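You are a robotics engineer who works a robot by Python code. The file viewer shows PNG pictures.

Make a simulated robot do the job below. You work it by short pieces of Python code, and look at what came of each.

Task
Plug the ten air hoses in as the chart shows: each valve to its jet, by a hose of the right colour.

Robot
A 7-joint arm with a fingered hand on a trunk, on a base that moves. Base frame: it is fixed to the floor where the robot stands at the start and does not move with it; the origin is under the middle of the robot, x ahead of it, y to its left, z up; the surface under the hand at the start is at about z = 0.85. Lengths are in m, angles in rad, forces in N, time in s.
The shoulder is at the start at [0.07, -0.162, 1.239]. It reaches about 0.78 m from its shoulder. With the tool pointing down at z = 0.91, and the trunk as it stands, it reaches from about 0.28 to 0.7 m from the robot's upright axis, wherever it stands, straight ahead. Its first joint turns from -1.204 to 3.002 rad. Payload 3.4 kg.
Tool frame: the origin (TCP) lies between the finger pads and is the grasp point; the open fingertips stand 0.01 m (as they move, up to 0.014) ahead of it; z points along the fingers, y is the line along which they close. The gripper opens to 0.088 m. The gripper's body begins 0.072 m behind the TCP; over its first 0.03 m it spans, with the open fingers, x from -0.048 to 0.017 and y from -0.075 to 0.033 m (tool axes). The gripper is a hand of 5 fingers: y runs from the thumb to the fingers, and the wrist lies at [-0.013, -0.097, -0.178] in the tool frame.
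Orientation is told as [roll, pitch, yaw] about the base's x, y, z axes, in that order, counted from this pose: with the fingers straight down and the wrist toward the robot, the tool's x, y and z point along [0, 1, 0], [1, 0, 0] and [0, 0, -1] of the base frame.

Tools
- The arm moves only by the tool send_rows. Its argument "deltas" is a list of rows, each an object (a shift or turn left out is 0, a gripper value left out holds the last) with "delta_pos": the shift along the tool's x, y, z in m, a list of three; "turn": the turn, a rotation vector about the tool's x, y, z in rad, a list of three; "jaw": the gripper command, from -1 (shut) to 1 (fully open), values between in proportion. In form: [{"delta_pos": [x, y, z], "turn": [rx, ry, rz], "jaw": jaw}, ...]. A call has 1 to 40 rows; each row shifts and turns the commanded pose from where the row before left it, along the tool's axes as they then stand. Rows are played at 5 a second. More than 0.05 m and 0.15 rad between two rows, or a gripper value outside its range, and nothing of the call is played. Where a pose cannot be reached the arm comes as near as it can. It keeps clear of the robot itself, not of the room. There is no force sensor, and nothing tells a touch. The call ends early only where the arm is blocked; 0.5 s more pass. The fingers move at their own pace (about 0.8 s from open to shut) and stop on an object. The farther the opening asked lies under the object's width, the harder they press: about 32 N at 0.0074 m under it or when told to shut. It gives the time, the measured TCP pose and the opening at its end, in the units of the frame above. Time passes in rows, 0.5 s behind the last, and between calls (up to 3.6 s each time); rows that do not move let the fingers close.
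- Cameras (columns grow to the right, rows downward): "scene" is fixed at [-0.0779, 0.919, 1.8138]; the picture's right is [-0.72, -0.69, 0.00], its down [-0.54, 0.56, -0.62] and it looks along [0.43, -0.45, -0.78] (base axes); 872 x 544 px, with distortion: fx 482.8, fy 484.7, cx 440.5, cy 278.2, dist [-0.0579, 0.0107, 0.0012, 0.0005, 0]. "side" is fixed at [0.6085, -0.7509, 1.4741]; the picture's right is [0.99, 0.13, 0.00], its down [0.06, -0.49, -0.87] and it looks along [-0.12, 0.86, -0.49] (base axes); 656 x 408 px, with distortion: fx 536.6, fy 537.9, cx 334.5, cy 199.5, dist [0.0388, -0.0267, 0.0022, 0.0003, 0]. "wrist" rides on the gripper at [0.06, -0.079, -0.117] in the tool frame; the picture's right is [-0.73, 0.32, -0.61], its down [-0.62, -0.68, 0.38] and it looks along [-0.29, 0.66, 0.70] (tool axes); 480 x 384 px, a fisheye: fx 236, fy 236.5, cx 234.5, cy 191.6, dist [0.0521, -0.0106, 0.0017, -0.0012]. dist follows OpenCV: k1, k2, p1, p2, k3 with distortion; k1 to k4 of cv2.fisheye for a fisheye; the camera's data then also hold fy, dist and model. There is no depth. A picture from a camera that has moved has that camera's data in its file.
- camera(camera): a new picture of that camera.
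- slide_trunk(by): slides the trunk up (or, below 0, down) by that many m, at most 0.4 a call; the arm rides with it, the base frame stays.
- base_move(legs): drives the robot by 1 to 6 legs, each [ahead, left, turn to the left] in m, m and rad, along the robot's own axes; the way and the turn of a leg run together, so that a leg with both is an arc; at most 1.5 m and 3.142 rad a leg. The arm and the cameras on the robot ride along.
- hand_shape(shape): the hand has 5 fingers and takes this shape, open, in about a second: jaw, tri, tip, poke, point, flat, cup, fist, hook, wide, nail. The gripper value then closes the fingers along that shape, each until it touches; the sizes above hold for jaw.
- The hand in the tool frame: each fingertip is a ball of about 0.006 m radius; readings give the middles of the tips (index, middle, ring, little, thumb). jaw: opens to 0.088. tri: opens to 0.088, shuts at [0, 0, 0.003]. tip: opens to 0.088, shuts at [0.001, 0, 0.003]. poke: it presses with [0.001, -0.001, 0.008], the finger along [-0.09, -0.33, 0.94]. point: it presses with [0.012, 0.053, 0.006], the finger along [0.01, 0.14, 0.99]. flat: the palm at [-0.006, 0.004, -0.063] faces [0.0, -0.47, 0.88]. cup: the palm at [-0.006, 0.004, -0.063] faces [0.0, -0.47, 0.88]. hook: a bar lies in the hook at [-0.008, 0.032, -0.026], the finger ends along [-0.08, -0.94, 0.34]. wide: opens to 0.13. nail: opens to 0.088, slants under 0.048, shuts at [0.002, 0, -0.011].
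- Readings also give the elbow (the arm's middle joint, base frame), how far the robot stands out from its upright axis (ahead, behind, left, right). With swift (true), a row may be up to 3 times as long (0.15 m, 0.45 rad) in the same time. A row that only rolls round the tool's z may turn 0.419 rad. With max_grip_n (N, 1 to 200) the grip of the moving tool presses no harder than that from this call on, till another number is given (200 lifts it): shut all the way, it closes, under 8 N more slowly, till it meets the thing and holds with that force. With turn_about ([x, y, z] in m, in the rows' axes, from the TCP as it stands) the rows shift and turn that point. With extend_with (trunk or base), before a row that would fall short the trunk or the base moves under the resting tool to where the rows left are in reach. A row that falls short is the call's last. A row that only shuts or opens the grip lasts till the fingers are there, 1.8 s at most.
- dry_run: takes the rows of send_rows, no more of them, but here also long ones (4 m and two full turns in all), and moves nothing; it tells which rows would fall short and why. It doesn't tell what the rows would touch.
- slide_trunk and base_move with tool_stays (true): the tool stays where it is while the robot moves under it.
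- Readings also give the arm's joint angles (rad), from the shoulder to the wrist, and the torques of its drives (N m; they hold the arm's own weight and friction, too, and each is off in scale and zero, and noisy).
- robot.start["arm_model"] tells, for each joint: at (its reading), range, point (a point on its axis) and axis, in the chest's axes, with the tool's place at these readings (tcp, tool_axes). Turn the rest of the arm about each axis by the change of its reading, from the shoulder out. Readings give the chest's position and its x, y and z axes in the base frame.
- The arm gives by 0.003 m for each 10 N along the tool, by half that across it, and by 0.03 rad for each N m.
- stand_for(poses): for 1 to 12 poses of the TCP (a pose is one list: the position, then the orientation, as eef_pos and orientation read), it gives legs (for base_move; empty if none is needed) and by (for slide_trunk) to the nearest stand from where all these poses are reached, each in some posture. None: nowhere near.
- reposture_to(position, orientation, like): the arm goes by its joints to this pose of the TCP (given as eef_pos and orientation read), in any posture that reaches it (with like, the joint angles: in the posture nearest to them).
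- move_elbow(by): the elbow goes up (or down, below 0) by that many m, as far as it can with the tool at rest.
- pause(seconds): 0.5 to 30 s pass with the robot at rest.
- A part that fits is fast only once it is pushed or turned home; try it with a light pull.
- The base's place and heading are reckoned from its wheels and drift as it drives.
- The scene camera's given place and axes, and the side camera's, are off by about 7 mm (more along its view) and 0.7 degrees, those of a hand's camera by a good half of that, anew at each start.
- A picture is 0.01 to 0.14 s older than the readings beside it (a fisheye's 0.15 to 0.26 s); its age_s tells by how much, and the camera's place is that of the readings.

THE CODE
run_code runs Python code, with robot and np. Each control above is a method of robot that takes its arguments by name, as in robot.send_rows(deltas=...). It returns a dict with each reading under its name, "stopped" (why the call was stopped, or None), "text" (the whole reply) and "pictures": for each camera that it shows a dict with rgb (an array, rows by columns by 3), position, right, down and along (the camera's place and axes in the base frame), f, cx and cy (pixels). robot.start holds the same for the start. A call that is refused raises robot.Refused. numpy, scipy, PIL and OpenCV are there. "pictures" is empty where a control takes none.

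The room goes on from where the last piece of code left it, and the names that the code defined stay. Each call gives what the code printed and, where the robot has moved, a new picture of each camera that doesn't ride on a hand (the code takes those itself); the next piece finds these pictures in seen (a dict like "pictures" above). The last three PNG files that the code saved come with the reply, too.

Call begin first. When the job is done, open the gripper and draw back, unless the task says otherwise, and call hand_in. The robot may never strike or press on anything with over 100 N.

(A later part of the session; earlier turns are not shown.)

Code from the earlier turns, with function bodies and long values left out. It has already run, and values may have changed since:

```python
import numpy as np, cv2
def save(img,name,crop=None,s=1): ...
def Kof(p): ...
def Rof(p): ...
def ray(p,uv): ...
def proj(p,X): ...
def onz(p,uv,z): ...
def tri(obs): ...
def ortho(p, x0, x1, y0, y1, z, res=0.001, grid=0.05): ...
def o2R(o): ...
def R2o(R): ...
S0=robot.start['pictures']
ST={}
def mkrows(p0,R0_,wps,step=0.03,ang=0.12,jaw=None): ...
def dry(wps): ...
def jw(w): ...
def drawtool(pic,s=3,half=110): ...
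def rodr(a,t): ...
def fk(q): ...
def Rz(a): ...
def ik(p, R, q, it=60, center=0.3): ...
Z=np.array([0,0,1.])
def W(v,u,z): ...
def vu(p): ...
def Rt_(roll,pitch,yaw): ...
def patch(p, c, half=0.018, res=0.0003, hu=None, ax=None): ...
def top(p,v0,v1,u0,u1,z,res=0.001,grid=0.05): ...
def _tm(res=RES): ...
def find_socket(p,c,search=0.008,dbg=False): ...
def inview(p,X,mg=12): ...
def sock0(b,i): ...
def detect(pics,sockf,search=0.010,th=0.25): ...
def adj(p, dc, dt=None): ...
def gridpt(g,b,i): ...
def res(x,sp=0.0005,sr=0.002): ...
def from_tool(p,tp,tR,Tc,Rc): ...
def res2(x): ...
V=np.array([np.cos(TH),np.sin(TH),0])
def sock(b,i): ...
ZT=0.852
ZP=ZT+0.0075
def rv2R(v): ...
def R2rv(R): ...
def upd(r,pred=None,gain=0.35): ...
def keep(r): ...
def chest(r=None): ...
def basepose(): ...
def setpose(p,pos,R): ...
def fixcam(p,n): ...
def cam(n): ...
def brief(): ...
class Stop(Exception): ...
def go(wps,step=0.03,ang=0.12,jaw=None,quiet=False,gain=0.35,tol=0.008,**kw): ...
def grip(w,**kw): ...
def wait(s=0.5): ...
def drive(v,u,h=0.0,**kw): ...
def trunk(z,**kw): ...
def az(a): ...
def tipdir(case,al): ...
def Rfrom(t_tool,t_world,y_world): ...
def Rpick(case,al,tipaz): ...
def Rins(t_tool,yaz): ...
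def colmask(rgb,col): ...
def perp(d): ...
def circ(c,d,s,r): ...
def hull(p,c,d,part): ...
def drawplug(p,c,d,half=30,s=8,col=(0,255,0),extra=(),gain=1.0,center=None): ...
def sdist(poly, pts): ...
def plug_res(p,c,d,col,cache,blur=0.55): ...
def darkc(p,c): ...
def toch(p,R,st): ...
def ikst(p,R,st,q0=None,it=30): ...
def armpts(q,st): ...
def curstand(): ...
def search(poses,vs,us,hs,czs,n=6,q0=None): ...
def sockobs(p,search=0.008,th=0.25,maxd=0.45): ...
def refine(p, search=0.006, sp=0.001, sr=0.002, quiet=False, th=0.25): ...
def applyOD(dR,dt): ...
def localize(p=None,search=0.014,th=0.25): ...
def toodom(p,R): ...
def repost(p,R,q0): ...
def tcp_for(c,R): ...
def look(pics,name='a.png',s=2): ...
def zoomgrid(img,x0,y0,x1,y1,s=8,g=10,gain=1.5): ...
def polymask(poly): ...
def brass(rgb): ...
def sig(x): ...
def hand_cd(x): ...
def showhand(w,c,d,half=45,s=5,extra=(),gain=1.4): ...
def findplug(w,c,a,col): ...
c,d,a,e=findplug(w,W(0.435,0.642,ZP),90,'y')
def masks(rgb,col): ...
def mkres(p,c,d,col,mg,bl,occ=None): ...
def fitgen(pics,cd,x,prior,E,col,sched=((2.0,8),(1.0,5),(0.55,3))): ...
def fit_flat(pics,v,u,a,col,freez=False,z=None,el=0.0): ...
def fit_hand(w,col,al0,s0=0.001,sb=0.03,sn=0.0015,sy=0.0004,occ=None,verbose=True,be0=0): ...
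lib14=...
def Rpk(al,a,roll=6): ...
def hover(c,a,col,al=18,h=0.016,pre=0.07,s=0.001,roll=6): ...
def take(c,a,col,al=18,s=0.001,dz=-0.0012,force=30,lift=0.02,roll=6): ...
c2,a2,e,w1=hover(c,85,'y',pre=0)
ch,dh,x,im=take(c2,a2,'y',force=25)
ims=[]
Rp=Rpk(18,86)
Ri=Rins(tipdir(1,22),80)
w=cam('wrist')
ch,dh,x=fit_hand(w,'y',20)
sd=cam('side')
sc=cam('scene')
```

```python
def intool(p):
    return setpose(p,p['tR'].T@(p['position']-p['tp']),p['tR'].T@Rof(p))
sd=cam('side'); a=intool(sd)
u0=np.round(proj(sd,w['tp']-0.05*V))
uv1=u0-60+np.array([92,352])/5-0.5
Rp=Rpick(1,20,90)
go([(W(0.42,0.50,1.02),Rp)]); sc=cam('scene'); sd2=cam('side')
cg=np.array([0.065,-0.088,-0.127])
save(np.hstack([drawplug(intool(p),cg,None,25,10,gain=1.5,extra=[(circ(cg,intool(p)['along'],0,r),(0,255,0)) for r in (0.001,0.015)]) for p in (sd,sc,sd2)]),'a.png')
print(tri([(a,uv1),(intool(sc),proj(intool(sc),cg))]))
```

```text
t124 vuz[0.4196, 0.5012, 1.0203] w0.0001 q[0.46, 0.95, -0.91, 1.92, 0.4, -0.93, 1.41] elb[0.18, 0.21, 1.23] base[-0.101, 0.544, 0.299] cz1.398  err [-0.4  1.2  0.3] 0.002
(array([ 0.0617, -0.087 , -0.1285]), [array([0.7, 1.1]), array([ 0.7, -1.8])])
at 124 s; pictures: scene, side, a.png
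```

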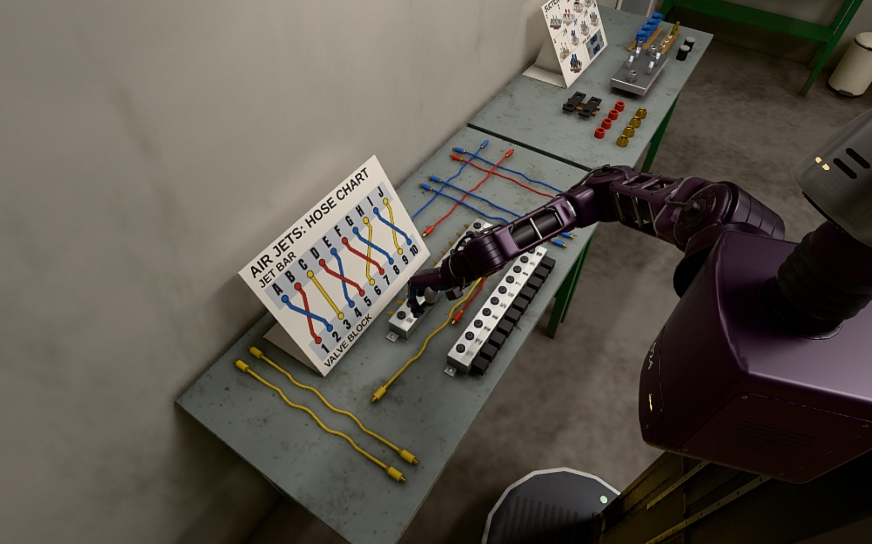

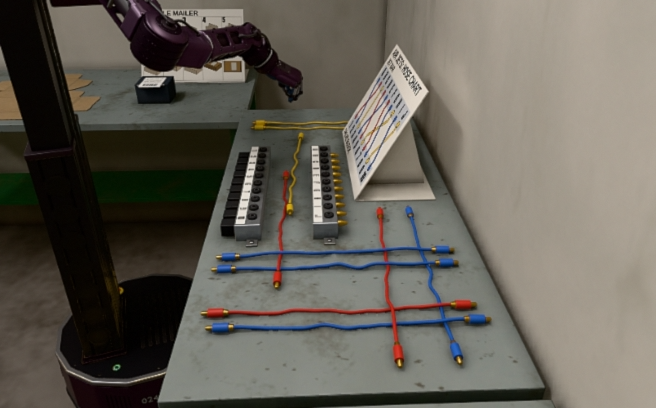

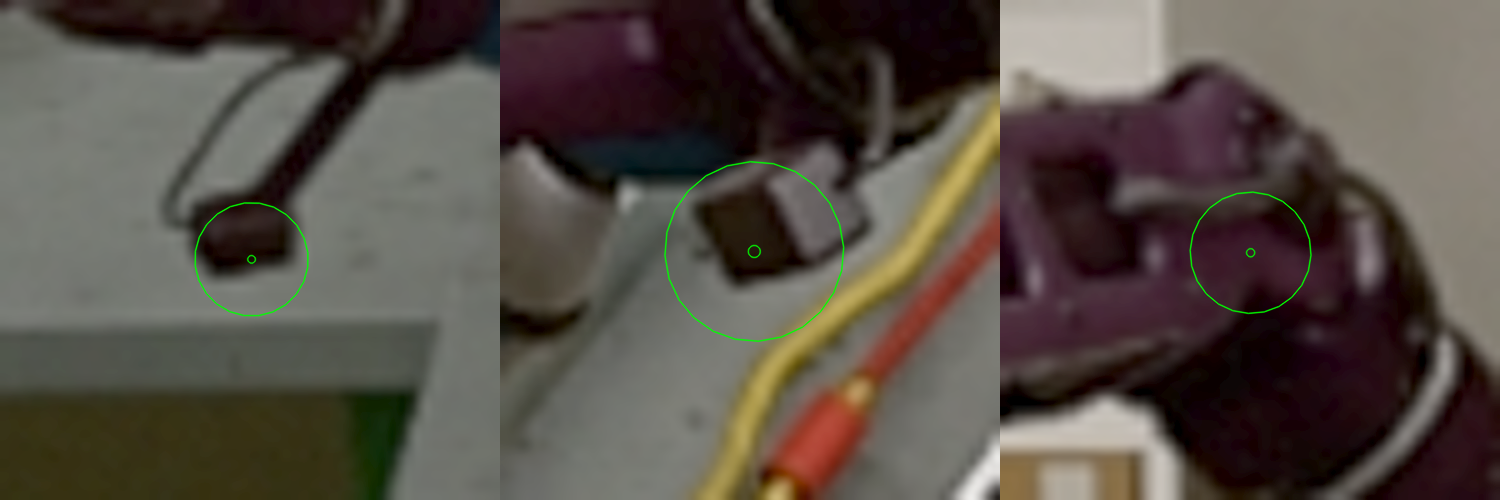

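```python
lib14=lib14+r'''
def tipsT(): return (np.array(ST['r']['fingertips'])[[0,1,4]]*1000).round(1).tolist()
def take(c,a,col,al=18,s=0.001,dz=-0.0012,force=30,lift=0.02,roll=6,f1=12,w0=0.022):
    Rp=Rpk(al,a,roll); g=c-s*az(a)
    go([(tcp_for(g+0.007*Z,Rp),Rp)],step=0.01,jaw=jw(w0),quiet=True)
    go([(tcp_for(g+dz*Z,Rp),Rp)],step=0.004,gain=0); w1=cam('wrist'); print(tipsT())
    r=keep(robot.send_rows(deltas=[{'jaw':-1},{'jaw':-1}],max_grip_n=f1)); print(r['grip_width'],tipsT(),ST['mp'][2])
    r=keep(robot.send_rows(deltas=[{'jaw':-1},{'jaw':-1},{}],max_grip_n=force)); w2=cam('wrist'); print(r['grip_width'],tipsT(),ST['mp'][2])
    go([(ST['p']+lift*Z,Rp)],step=0.008); w3=cam('wrist'); print(tipsT())
    ch,dh,x=fit_hand(w3,col,al,s0=s)
    im=np.hstack([drawplug(w1,c,az(a),40,4,gain=1.4),drawplug(w2,c,az(a),40,4,gain=1.4),showhand(w3,ch,dh,40,4)])
    return ch,dh,x,im
'''
open('lib14.py','w').write(lib14); exec(lib14)
grip(0.034); w=cam('wrist')
c,d,a,e=findplug(w,W(0.435,0.635,ZP),86,'y'); print(vu(c),a,e)
c2,a2,e,w1=hover(c,a,'y',al=8,roll=2)
assert e<0.16 and np.linalg.norm(c2-c)<0.004
ch,dh,x,im=take(c2,a2,'y',al=8,roll=2,dz=-0.003,force=22)
ims=[]
for k in range(3):
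    wait(3); w=cam('wrist'); ch,dh,x=fit_hand(w,'y',10); ims.append(showhand(w,ch,dh,40,4))
save(np.vstack([im,np.hstack(ims)]),'a.png',None,1.2)
```

```text
[0.4406 0.628  0.8578] 84.52626926941096 0.2015444920687949
t127 vuz[0.4396, 0.6276, 0.8779] w0.0337 q[0.56, 0.29, -1.08, 1.15, -0.04, -0.96, 1.51] elb[0.2, 0.4, 1.15] base[-0.101, 0.544, 0.299] cz1.399  err [-1.1  1.1  0.5] 0.006
plug [0.4383 0.6288 0.8578] 85.0 res 0.1 moved [-2.3  0.8 -0. ]
t129 vuz[0.4371, 0.6276, 0.8605] w0.0206 q[0.55, 0.25, -1.08, 1.06, -0.08, -0.9, 1.54] elb[0.2, 0.41, 1.15] base[-0.101, 0.544, 0.299] cz1.398  err [-1.2  0.3  2.1] 0.008
[[7.1, 17.6, 3.6], [-7.6, 16.9, 3.0], [0.3, -17.6, 2.0]]
0.0111 [[6.0, 9.8, 3.6], [-6.7, 10.7, 2.7], [0.1, -13.5, 3.2]] 0.8597
0.0085 [[6.6, 8.6, 3.1], [-9.3, 9.8, 2.8], [-0.4, -12.1, 2.7]] 0.8605
t132 vuz[0.438, 0.6278, 0.8782] w0.0073 q[0.57, 0.3, -1.11, 1.16, -0.04, -0.96, 1.52] elb[0.2, 0.4, 1.15] base[-0.101, 0.544, 0.299] cz1.398  err [-0.4  0.5 -0.2] 0.007
[[7.9, 8.5, 4.5], [-9.3, 9.8, 2.8], [-0.4, -12.1, 2.7]]
hand s,n,y [-0.9  2.1 -0.2] al,be [12.4 -0.6] res 0.14
hand s,n,y [-2.7  3.3 -0.9] al,be [11.2  0.4] res 0.213
hand s,n,y [-2.5  4.4 -0.4] al,be [25.1 -0.6] res 0.215
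hand s,n,y [ 0.2 20.  -0.1] al,be [-1.3  4.2] res 0.529
at 141 s; pictures: scene, side, a.png
```

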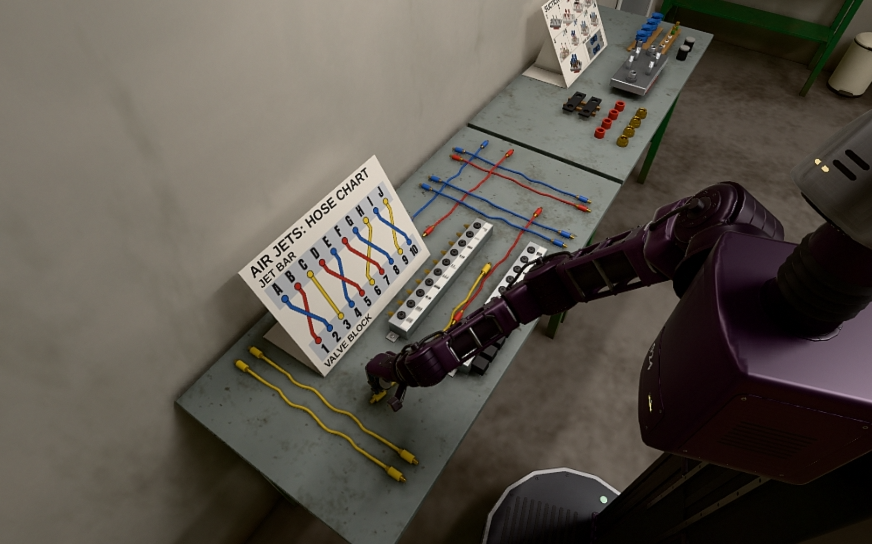

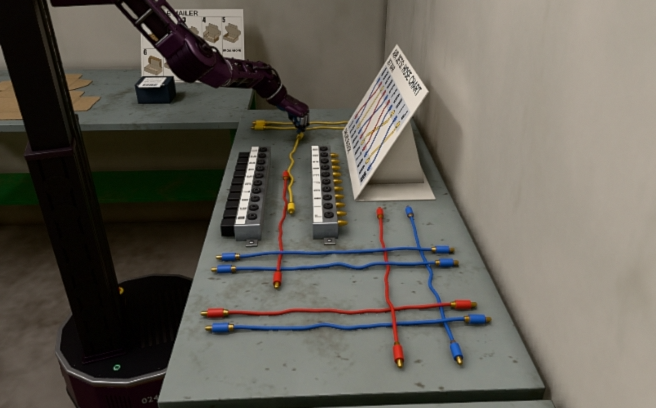

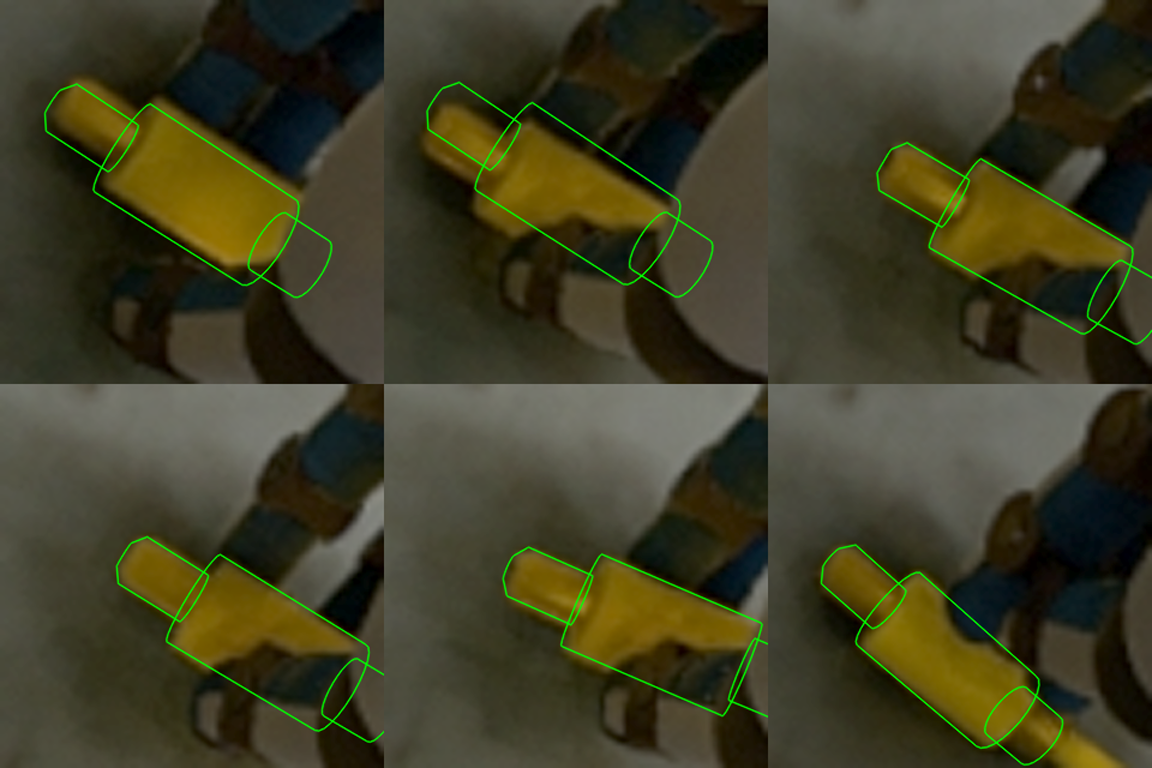

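```python
grip(0.034); go([(W(0.43,0.56,0.98),Rpick(1,8,90))])
keep(robot.hand_shape(shape='nail')); w=cam('wrist')
ims=[]
for wd in (0.04,0.03,0.025,0.015,0.008):
    grip(wd); wait(0.5); print(wd,ST['r']['grip_width'],tipsT()); ims.append(zoomgrid(cam('wrist')['rgb'],185,185,285,295,3,20))
grip(0.026)
w=cam('wrist'); c,d,a,e=findplug(w,c2,85,'y'); print(vu(c),a,e)
save(np.hstack(ims),'a.png'); save(drawplug(w,c,d,60,4),'b.png')
```

```text
t144 vuz[0.4282, 0.5581, 0.9822] w0.0348 q[0.58, 0.67, -1.04, 1.74, 0.23, -1.18, 1.37] elb[0.21, 0.29, 1.19] base[-0.101, 0.544, 0.299] cz1.399  err [-1.8 -1.9  2.2] 0.006
0.04 0.0404 [[1.2, 26.2, -9.6], [-7.5, -3.2, -39.0], [-0.2, -27.7, -11.5]]
0.03 0.0297 [[1.0, 20.9, -10.8], [-6.8, -2.9, -39.7], [1.2, -21.8, -10.3]]
0.025 0.0247 [[1.3, 19.3, -9.8], [-6.6, -4.4, -39.7], [2.9, -19.1, -12.2]]
0.015 0.0148 [[1.6, 14.7, -10.2], [-6.8, -3.2, -39.6], [2.1, -13.4, -11.2]]
0.008 0.0068 [[3.6, 10.4, -9.6], [-7.2, -3.0, -38.9], [2.2, -11.5, -10.5]]
[0.4381 0.632  0.8578] 78.7904998384938 0.19605222738455783
at 155 s; pictures: scene, side, a.png, b.png
```

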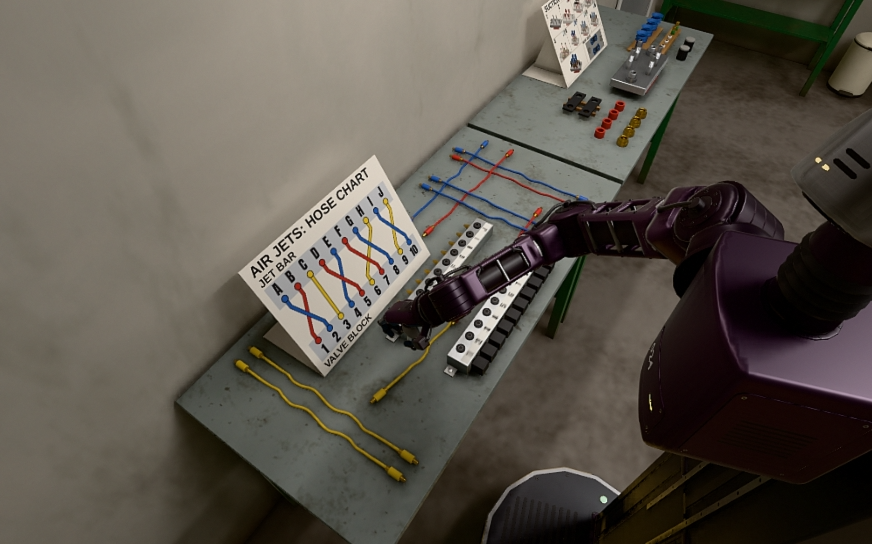

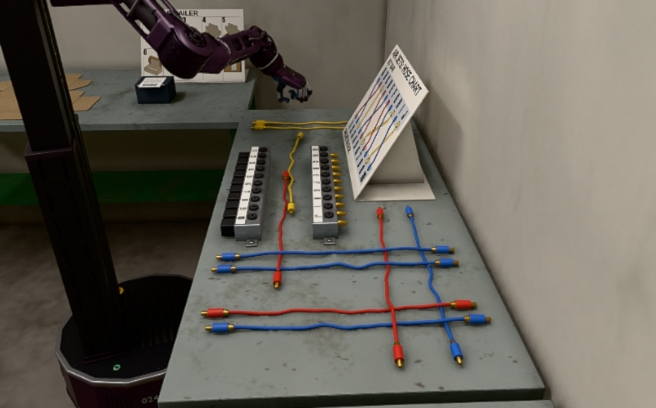

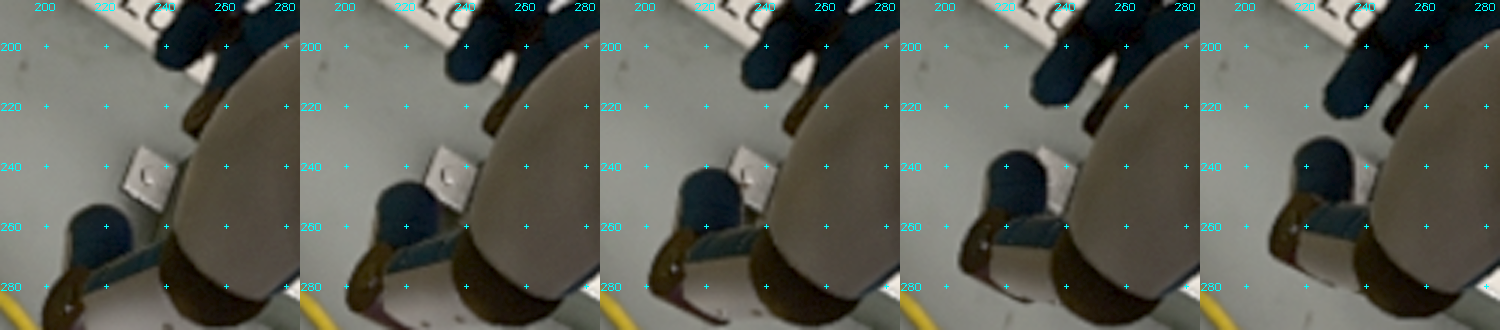

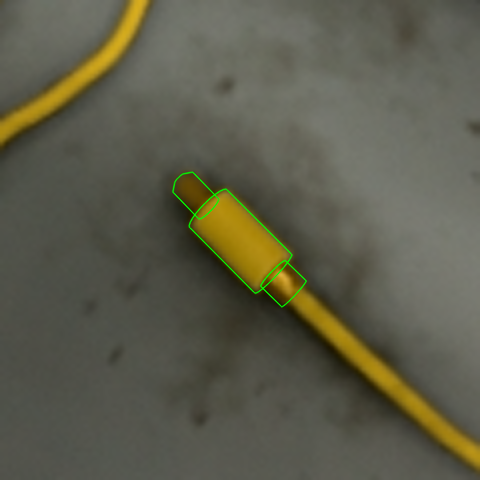

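```python
PIN=np.array([0.002,0.0,-0.0105])
OCC=polymask([(205,280),(208,258),(212,244),(214,235),(222,231),(232,233),(236,242),(238,240),(243,226),(253,206),(265,196),(290,186),(330,190),(330,290),(250,295),(225,292)])
OCCO=polymask([(198,290),(203,266),(209,258),(210,246),(216,240),(226,239),(233,246),(234,258),(238,255),(243,226),(242,215),(230,214),(229,200),(250,163),(285,142),(480,142),(480,384),(330,384),(330,290),(252,298),(222,298)])
c2,a2,e,w1=hover(c,a,'y',al=15,roll=0,h=0.014)
assert e<0.2 and np.linalg.norm(c2-c)<0.004
ch,dh,x,im=take(c2,a2,'y',al=15,roll=0,dz=-0.003,force=15,f1=6,w0=0.025,s=0.002)
ims=[]
for k in range(3):
    wait(3); w=cam('wrist'); ch,dh,x=fit_hand(w,'y',10); ims.append(showhand(w,ch,dh,40,4))
save(np.vstack([im,np.hstack(ims)]),'a.png',None,1.2)
```

```text
t157 vuz[0.4379, 0.6326, 0.8584] w0.0253 q[0.53, 0.25, -1.04, 1.05, -0.08, -0.86, 1.65] elb[0.19, 0.41, 1.14] base[-0.101, 0.544, 0.299] cz1.398  err [-0.1  0.8 -2.7] 0.009
plug [0.4374 0.6319 0.8578] 78.4 res 0.106 moved [-0.6 -0.   0. ]
t158 vuz[0.4385, 0.6314, 0.8449] w0.0254 q[0.52, 0.23, -1.03, 0.97, -0.11, -0.79, 1.68] elb[0.19, 0.41, 1.14] base[-0.101, 0.544, 0.299] cz1.399  err [1.3 0.6 0.7] 0.005
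[[1.5, 17.7, -10.9], [-6.7, -2.7, -40.2], [1.4, -19.1, -12.1]]
0.015 [[1.9, 13.6, -9.8], [-6.7, -2.7, -40.2], [2.0, -13.3, -12.1]] 0.8448
0.0106 [[2.9, 9.9, -11.1], [-7.0, -3.1, -48.2], [1.7, -12.2, -13.3]] 0.844
t162 vuz[0.4376, 0.6299, 0.8628] w0.0105 q[0.53, 0.28, -1.05, 1.1, -0.07, -0.87, 1.67] elb[0.19, 0.4, 1.14] base[-0.101, 0.544, 0.299] cz1.399  err [ 0.4 -0.8 -1.4] 0.005
[[2.9, 9.9, -11.1], [-7.2, -1.6, -47.9], [1.7, -12.2, -13.3]]
hand s,n,y [ 3.3 -2.  -0.8] al,be [22.5 -0.3] res 0.191
hand s,n,y [ 3.3 -1.4 -0.5] al,be [22.  -0.1] res 0.18
hand s,n,y [ 4.7 -2.3 -0.9] al,be [ 2.9 -8.7] res 0.212
hand s,n,y [ 3.5 -1.8 -0.6] al,be [20.4  0.1] res 0.191
at 171 s; pictures: scene, side, a.png
```

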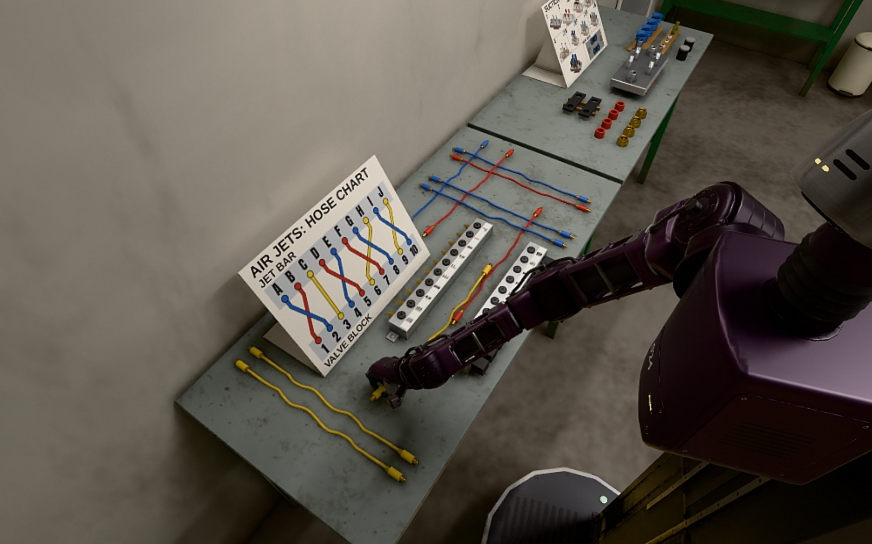

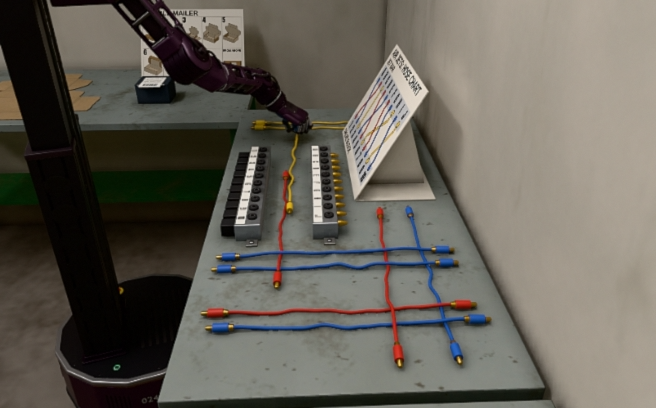

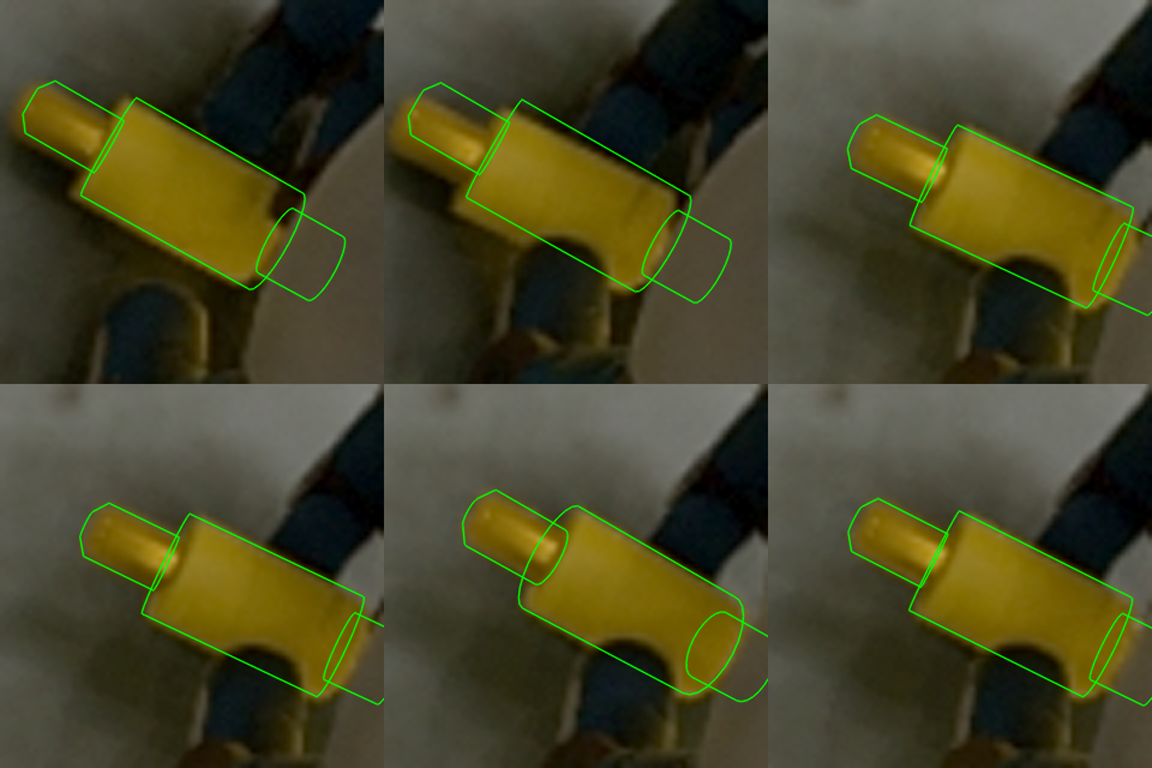

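```python
ims=[];SS=[]
def snap(al=15,**kw):
    w=cam('wrist'); sd=cam('side'); ch,dh,x=fit_hand(w,'y',al,s0=0.003,**kw); print('t',ST['r']['time_s'],tipsT())
    ims.append(np.vstack([showhand(w,ch,dh,40,4),drawplug(sd,w['tp']+w['tR']@ch,w['tR']@dh,20,8,gain=1.5)])); SS.append((w,sd)); return x
snap()
go([(W(0.43,0.62,0.95),Rpk(15,85,0))],step=0.03); snap()
Ri=Rins(tipdir(1,20),80)
go([(W(0.39,0.58,0.98),Ri)],step=0.03,ang=0.14); snap()
wait(4); snap()
save(np.hstack(ims),'a.png',None,1.2)
```

```text
hand s,n,y [ 3.5 -1.8 -0.6] al,be [20.6  0.1] res 0.192
t 170.8 [[2.9, 9.9, -11.1], [-6.8, -1.4, -48.4], [2.5, -12.4, -12.8]]
t172 vuz[0.43, 0.6203, 0.9509] w0.0104 q[0.56, 0.48, -1.05, 1.54, 0.12, -1.11, 1.52] elb[0.21, 0.34, 1.16] base[-0.101, 0.544, 0.299] cz1.398  err [-0.   0.3  0.9] 0.008
hand s,n,y [ 2.7 -0.8  0.1] al,be [15.5 -0.7] res 0.135
t 171.8 [[2.9, 9.9, -11.1], [-6.8, -1.4, -48.4], [2.5, -12.4, -12.8]]
t176 vuz[0.3893, 0.581, 0.9796] w0.0104 q[0.72, 0.67, -1.78, 1.75, -0.82, -1.12, 0.64] elb[0.23, 0.3, 1.2] base[-0.101, 0.544, 0.299] cz1.399  err [-0.7  1.  -0.4] 0.004
hand s,n,y [ 2.7 -1.2  0.1] al,be [6.3 0.8] res 0.102
t 175.6 [[2.9, 9.9, -11.1], [-6.8, -1.4, -48.4], [2.5, -12.4, -12.8]]
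hand s,n,y [ 2.7 -1.3  0.1] al,be [5.9 0.8] res 0.101
t 179.8 [[2.9, 9.9, -11.1], [-6.8, -1.4, -48.4], [2.5, -12.4, -12.8]]
at 180 s; pictures: scene, side, a.png
```

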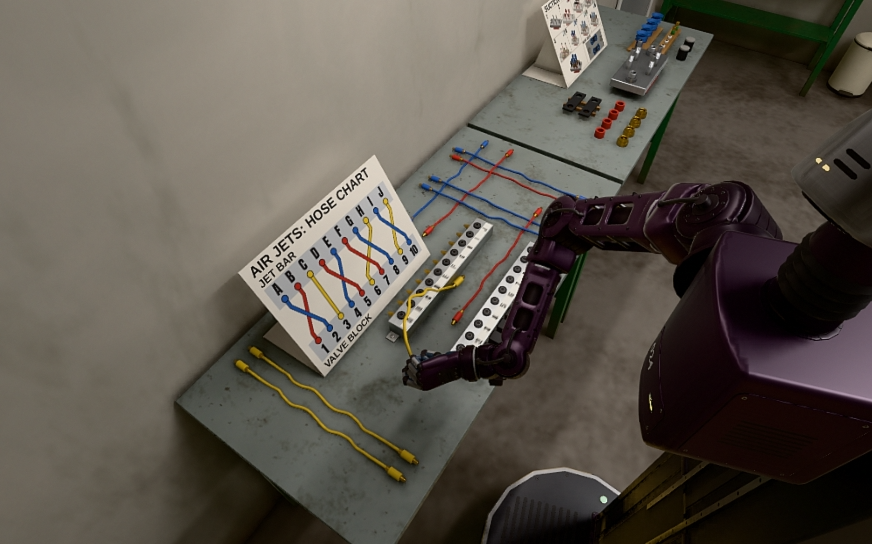

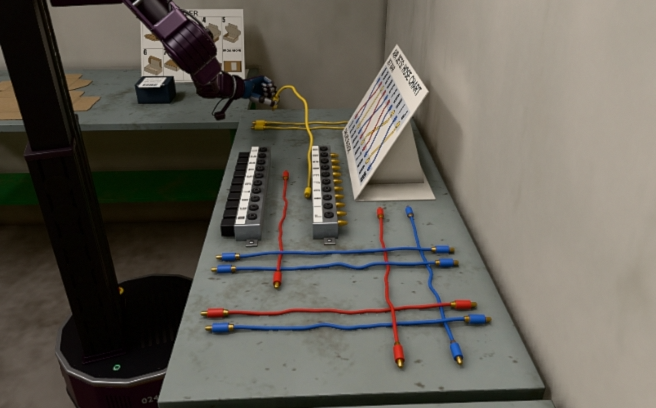

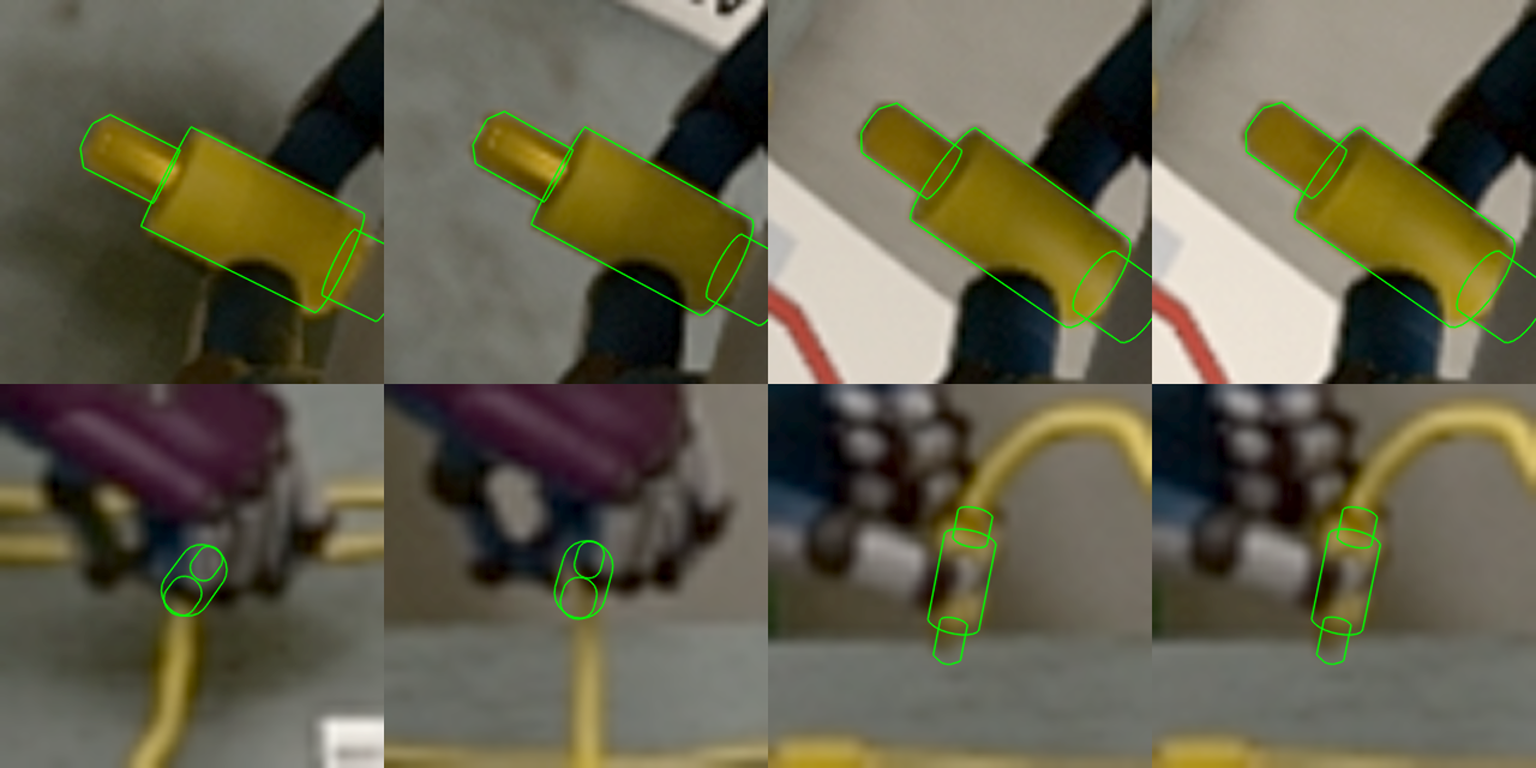

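```python
sc=fixcam(S0['scene'],'scene'); sd0=fixcam(S0['side'],'side')
for uv in [(174,403),(398,544),(621,183),(468,126),(349,544),(520,355)]: print(uv,vu(onz(sc,uv,ZT)))
print('side',[vu(onz(sd0,uv,ZT)).round(3).tolist() for uv in [(157,402),(545,388),(244,110),(200,259)]])
print('chart top right',vu(tri([(sc,(374.5,154.5)),(sd0,(430,91))])[0]),'top left',vu(tri([(sc,(238,273)),(sd0,(398,44))])[0]),'bot',vu(onz(sc,(324.5,377),ZT)),vu(onz(sc,(430.5,254.5),ZT)))
o=search([(W(0.58,0.79,1.25),Rpk(10,170,0)),(W(0.29,0.79,0.85),Rpk(15,180,0)),(W(0.29,0.69,0.85),Rpk(15,180,0)),(W(0.40,0.62,0.98),Rins(tipdir(1,10),60))],[-0.1,-0.03,0.04],[0.5,0.6,0.7,0.8],[0.3,0.6,0.9],[1.36,1.44],q0=ST['q'])
save(top(sc,0.15,0.85,0.4,0.95,ZP,0.001),'a.png')
```

```text
(174, 403) [0.8027 0.8915 0.8503]
(398, 544) [0.2367 0.8408 0.8503]
(621, 183) [ 0.2455 -0.3138  0.8503]
(468, 126) [ 0.7877 -0.3114  0.8503]
(349, 544) [0.3105 0.8898 0.8503]
(520, 355) [0.2325 0.3783 0.8503]
side [[0.243, -0.309, 0.85], [0.799, -0.314, 0.85], [0.255, 0.89, 0.85], [0.247, 0.033, 0.85]]
chart top right [0.7229 0.2405 1.1158] top left [0.7221 0.6619 1.1153] bot [0.5687 0.6624 0.8503] [0.571  0.239  0.8503]
0.47 [0.04 0.7  0.6  1.44] [[1.6, 1.2, -1.7, 1.7, 2.0, -0.9, -0.4], [0.5, 0.7, -1.7, 1.5, 0.7, -0.1, 0.2], [0.4, 0.9, -1.8, 1.5, 0.7, 0.1, 0.2], [-0.7, 0.3, -0.3, 1.7, -1.9, -0.9, 0.7]] [[0.46, 0.47, 1.45], [0.38, 0.52, 1.22], [0.38, 0.47, 1.25], [0.09, 0.45, 1.19]]
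0.43 [-0.03  0.6   0.9   1.44] [[1.6, 1.2, -1.7, 1.3, 2.1, -1.0, -0.5], [0.7, 0.7, -1.9, 1.3, 1.3, 0.1, 0.1], [0.5, 0.9, -1.8, 1.4, 1.1, 0.2, 0.1], [-0.5, 0.1, -0.1, 1.7, -1.7, -0.9, 0.6]] [[0.44, 0.48, 1.44], [0.38, 0.56, 1.24], [0.38, 0.49, 1.26], [0.08, 0.43, 1.16]]
0.41 [-0.03  0.6   0.6   1.44] [[1.6, 0.7, -1.7, 1.1, 2.1, -1.0, -0.6], [0.6, 0.5, -1.6, 1.1, 1.7, -0.3, -0.7], [0.4, 0.7, -1.4, 1.3, 1.8, -0.3, -0.9], [-0.3, 0.2, -0.5, 1.6, -1.6, -1.0, 0.5]] [[0.43, 0.5, 1.44], [0.32, 0.51, 1.2], [0.31, 0.42, 1.21], [0.09, 0.42, 1.14]]
0.4 [0.04 0.6  0.6  1.44] [[1.6, 0.9, -1.7, 1.5, 1.9, -0.9, -0.2], [0.6, 0.5, -1.8, 1.3, 0.8, -0.2, 0.4], [0.5, 0.7, -1.7, 1.5, 0.7, -0.1, 0.3], [-0.5, 0.2, -0.5, 1.6, -1.8, -1.0, 0.5]] [[0.49, 0.45, 1.44], [0.39, 0.51, 1.2], [0.39, 0.43, 1.22], [0.11, 0.41, 1.15]]
0.39 [0.04 0.6  0.6  1.36] [[1.8, 0.9, -1.7, 1.5, 2.0, -1.0, -0.2], [0.7, 0.6, -1.8, 1.7, 0.6, -0.4, 0.6], [0.6, 0.9, -1.7, 1.9, 0.5, -0.3, 0.5], [-0.6, 0.2, -0.5, 2.0, -1.6, -1.0, 0.2]] [[0.49, 0.45, 1.4], [0.42, 0.48, 1.16], [0.41, 0.39, 1.18], [0.09, 0.39, 1.09]]
0.38 [0.04 0.6  0.9  1.44] [[1.5, 1.3, -1.6, 1.7, 1.8, -0.9, -0.2], [0.4, 0.7, -1.5, 1.5, 0.3, -0.2, 0.7], [0.1, 0.9, -1.3, 1.6, 0.2, -0.1, 0.7], [-0.6, 0.1, -0.2, 1.7, -1.8, -1.0, 0.6]] [[0.5, 0.45, 1.44], [0.41, 0.52, 1.2], [0.4, 0.44, 1.22], [0.12, 0.42, 1.17]]
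at 180 s; pictures: a.png
```

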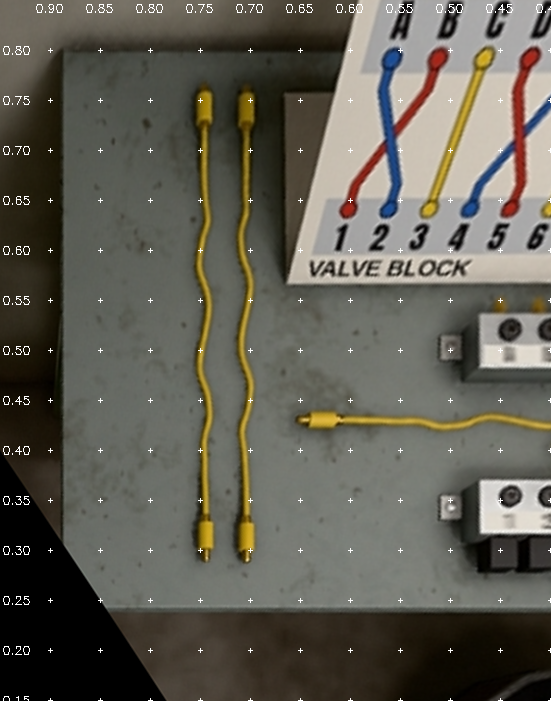

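```python
ims=[]
Rp=Rpk(20,90,0)
go([(W(0.43,0.56,1.05),Rp)],step=0.03,ang=0.14); snap()
trunk(1.44)
go([(W(0.43,0.52,1.33),Rpk(30,100,0))],step=0.03); wait(1); snap()
save(np.hstack(ims),'a.png',None,1)
```

```text
t183 vuz[0.4307, 0.5609, 1.0496] w0.0102 q[0.68, 0.84, -1.06, 1.92, 0.4, -1.08, 1.5] elb[0.22, 0.25, 1.23] base[-0.101, 0.544, 0.299] cz1.399  err [ 0.7  0.9 -0.4] 0.004
hand s,n,y [ 2.3 -1.9  0.1] al,be [2.7 0.2] res 0.164
t 183.3 [[2.9, 9.9, -11.1], [-6.8, -1.4, -48.4], [1.7, -10.6, -12.9]]
trunk t184 vuz[0.4308, 0.5617, 1.0916] w0.0102 q[0.7, 0.84, -1.08, 1.92, 0.41, -1.08, 1.51] elb[0.22, 0.25, 1.27] base[-0.101, 0.544, 0.299] cz1.439 
t187 vuz[0.4302, 0.5188, 1.3306] w0.0102 q[1.08, 1.12, -0.8, 2.09, 1.22, -1.2, 1.17] elb[0.23, 0.2, 1.38] base[-0.101, 0.544, 0.299] cz1.440  err [ 0.2 -1.2  0.6] 0.008
hand s,n,y [ 2.5 -4.6  0.2] al,be [-5.3  0.2] res 0.197
t 188.5 [[2.9, 9.9, -11.1], [-6.8, -1.4, -48.4], [1.7, -10.6, -12.9]]
at 190 s; pictures: scene, side, a.png
```

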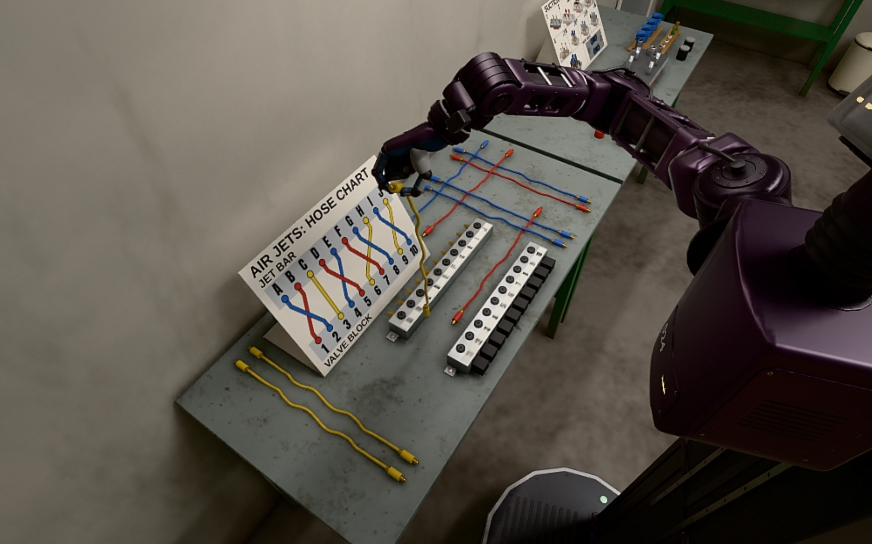

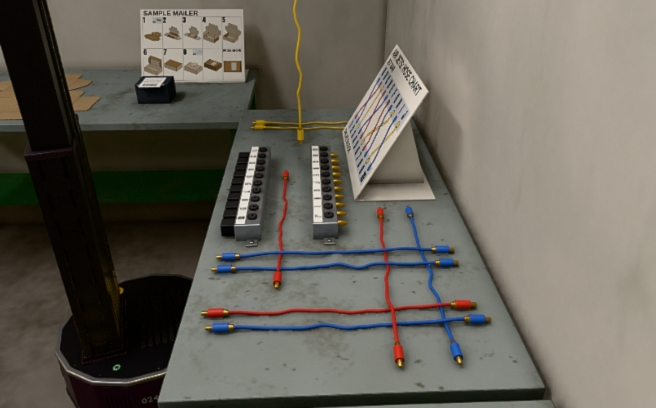

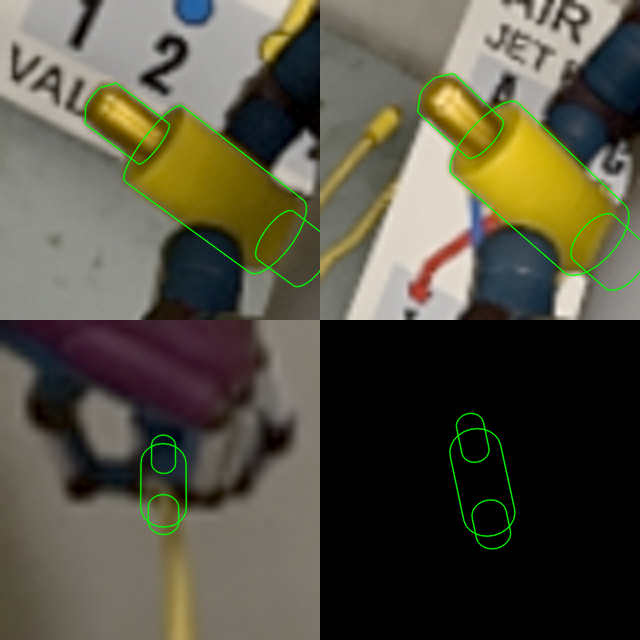

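```python
ims=[]
x=snap(0)
go([(W(0.43,0.56,1.33),Rpk(30,110,0))],step=0.03)
drive(-0.03,0.60,0.75); x=snap(0)
go([(W(0.60,0.80,1.30),Rpk(30,175,0))],step=0.03); x=snap(0)
sc=cam('scene')
save(np.hstack(ims),'a.png',None,1)
```

```text
hand s,n,y [ 3.1 -5.   0.1] al,be [-10.8   0.8] res 0.196
t 188.5 [[2.9, 9.9, -11.1], [-6.8, -1.4, -48.4], [1.7, -10.6, -12.9]]
t196 vuz[0.4298, 0.5561, 1.3285] w0.0038 q[1.11, 1.0, -0.83, 1.99, 1.29, -1.19, 1.0] elb[0.25, 0.22, 1.38] base[-0.101, 0.544, 0.299] cz1.440  err [-0.2 -3.9 -1.5] 0.005
drive t198 vuz[0.4511, 0.8332, 1.329] w0.0002 q[1.11, 1.0, -0.83, 1.99, 1.3, -1.2, 1.0] elb[0.43, 0.46, 1.38] base[-0.027, 0.601, 0.723] cz1.441 
hand s,n,y [ 5.3 -9.6 -0.1] al,be [-38.9  -3.8] res 0.274
t 198.2 [[3.4, 2.1, -10.7], [-7.3, -0.7, -50.4], [2.5, -6.3, -11.1]]
t204 vuz[0.5849, 0.8031, 1.3025] w0.0002 q[1.54, 0.71, -1.48, 0.64, 2.29, -1.42, -0.65] elb[0.44, 0.56, 1.45] base[-0.027, 0.601, 0.723] cz1.456  err [-15.1   3.1   2.5] 0.065
time_s: 204.0
eef_pos: [0.4372, 0.8909, 1.3025]
orientation: [0.518, 0.002, 1.594]
grip_width: 0.0002
shape: nail
fingertips: [[0.0034, 0.0021, -0.0107], [-0.0073, -0.0007, -0.0504], [-0.0204, -0.0034, -0.0552], [-0.0309, -0.0055, -0.059], [0.0025, -0.0063, -0.0111]]
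joint angles: [1.536, 0.71, -1.484, 0.635, 2.292, -1.422, -0.648]
joint torques: [13.1, -0.18, 4.23, 0.33, 0.68, -0.03, -0.02]
elbow: [0.3396, 0.6244, 1.4482]
out of reach, approached as far as the arm can: row 6 (row 6: joint 6 at its end (1 is at the shoulder); short by 0.014 m and 0.07 rad)
joints allow a turn about the tool's z of: [1.745, 0.0]
trunk travel left (down, up): [-0.926, 0.014]
robot x, y, heading: [-0.1303, 0.5851, 0.898]
stands out: [0.66, 0.261, 0.261, 0.448]
chest position: [-0.128, 0.5843, 1.4561]
chest axes: [[0.6215, 0.7834, -0.0013], [-0.7834, 0.6215, 0.0021], [0.0024, -0.0003, 1.0]]
Traceback (most recent call last):
  File "code43", line 6, in <module>
    go([(W(0.60,0.80,1.30),Rpk(30,175,0))],step=0.03); x=snap(0)
    ~~^^^^^^^^^^^^^^^^^^^^^^^^^^^^^^^^^^^^^^^^^^^^^^^
Stop
at 204 s; pictures: scene, side
```

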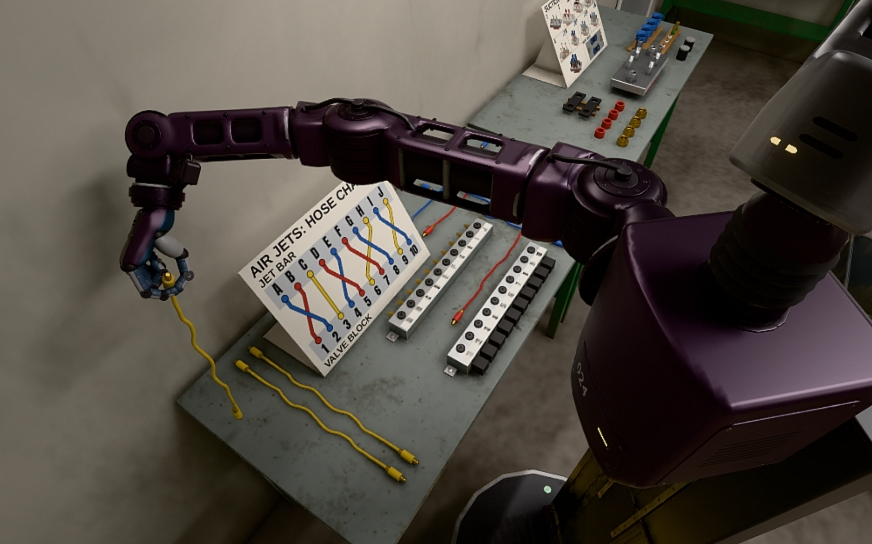

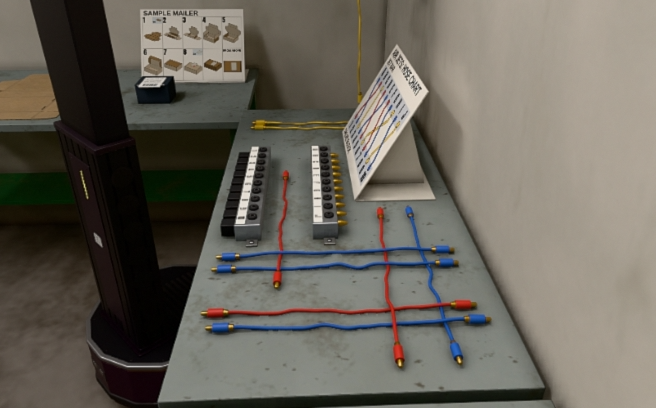

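```python
sc=cam('scene'); sd=cam('side')
print('tail',vu(tri([(sc,(240,418)),(sd,(360,103))])[0]))
go([(W(0.57,0.80,1.29),Rpk(30,165,0))],step=0.03)
drive(0.05,0.59,0.72)
sc=cam('scene'); save(sc['rgb'],'a.png',(100,200,330,460),3)
```

```text
tail [0.6385 0.837  0.8855]
t210 vuz[0.5683, 0.7978, 1.2897] w0.0002 q[1.58, 0.87, -1.66, 0.98, 2.38, -1.16, -0.49] elb[0.44, 0.51, 1.45] base[-0.027, 0.601, 0.723] cz1.455  err [-1.7 -2.2 -0.3] 0.006
drive t213 vuz[0.6452, 0.7855, 1.2912] w0.0002 q[1.58, 0.88, -1.65, 0.99, 2.38, -1.16, -0.48] elb[0.52, 0.49, 1.46] base[0.048, 0.589, 0.725] cz1.455
at 214 s; pictures: scene, side, a.png
```

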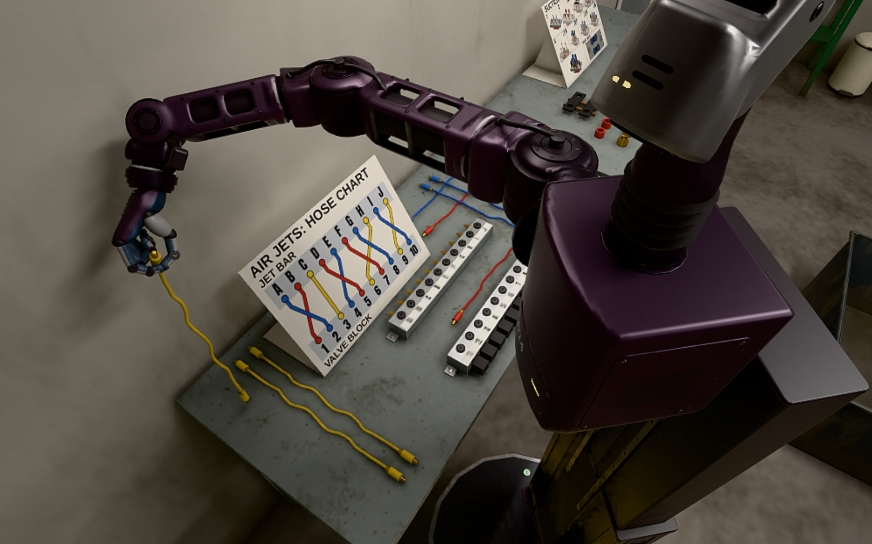

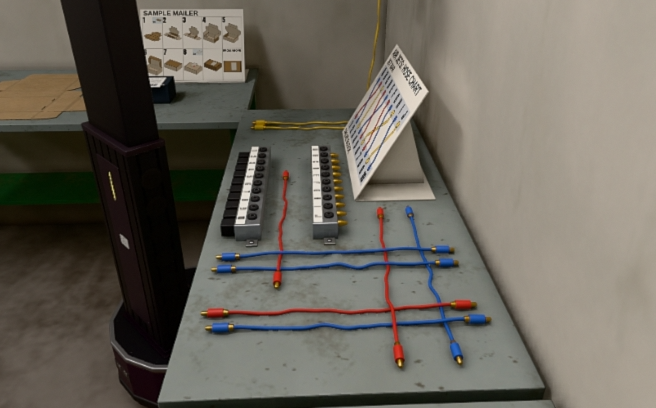

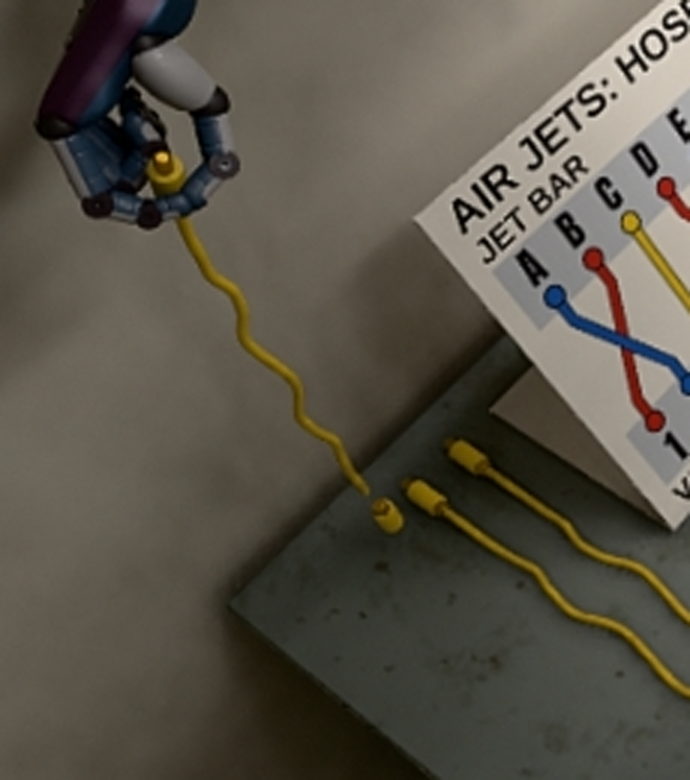

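```python
wait(2)
wp=[(W(0.63,0.79,1.24),Rpk(30,165,0)),(W(0.55,0.80,1.15),Rpk(25,172,0)),(W(0.42,0.805,1.0),Rpk(20,180,0)),(W(0.32,0.81,0.875),Rpk(12,180,0))]
print(dry(wp)[:200]); go(wp,step=0.025)
sc=cam('scene'); w=cam('wrist'); save(top(sc,0.2,0.85,0.55,0.95,ZP,0.001),'a.png'); save(w['rgb'],'b.png',(130,150,330,330),3)
```

```text
every row is in reach
fingertips at the last pose, as now bent (base frame): [[0.174, 0.853, 0.887], [0.193, 0.853, 0.923], [0.208, 0.853, 0.924], [0.219, 0.854, 0.926], [0.177, 0.845, 0.886]]
t226 vuz[0.3197, 0.8112, 0.8767] w0.0002 q[1.06, 0.31, -2.49, 1.4, 2.41, 0.37, -0.65] elb[0.45, 0.62, 1.28] base[0.048, 0.589, 0.725] cz1.446  err [-0.3  1.2  1.7] 0.006
at 226 s; pictures: scene, side, a.png, b.png
```

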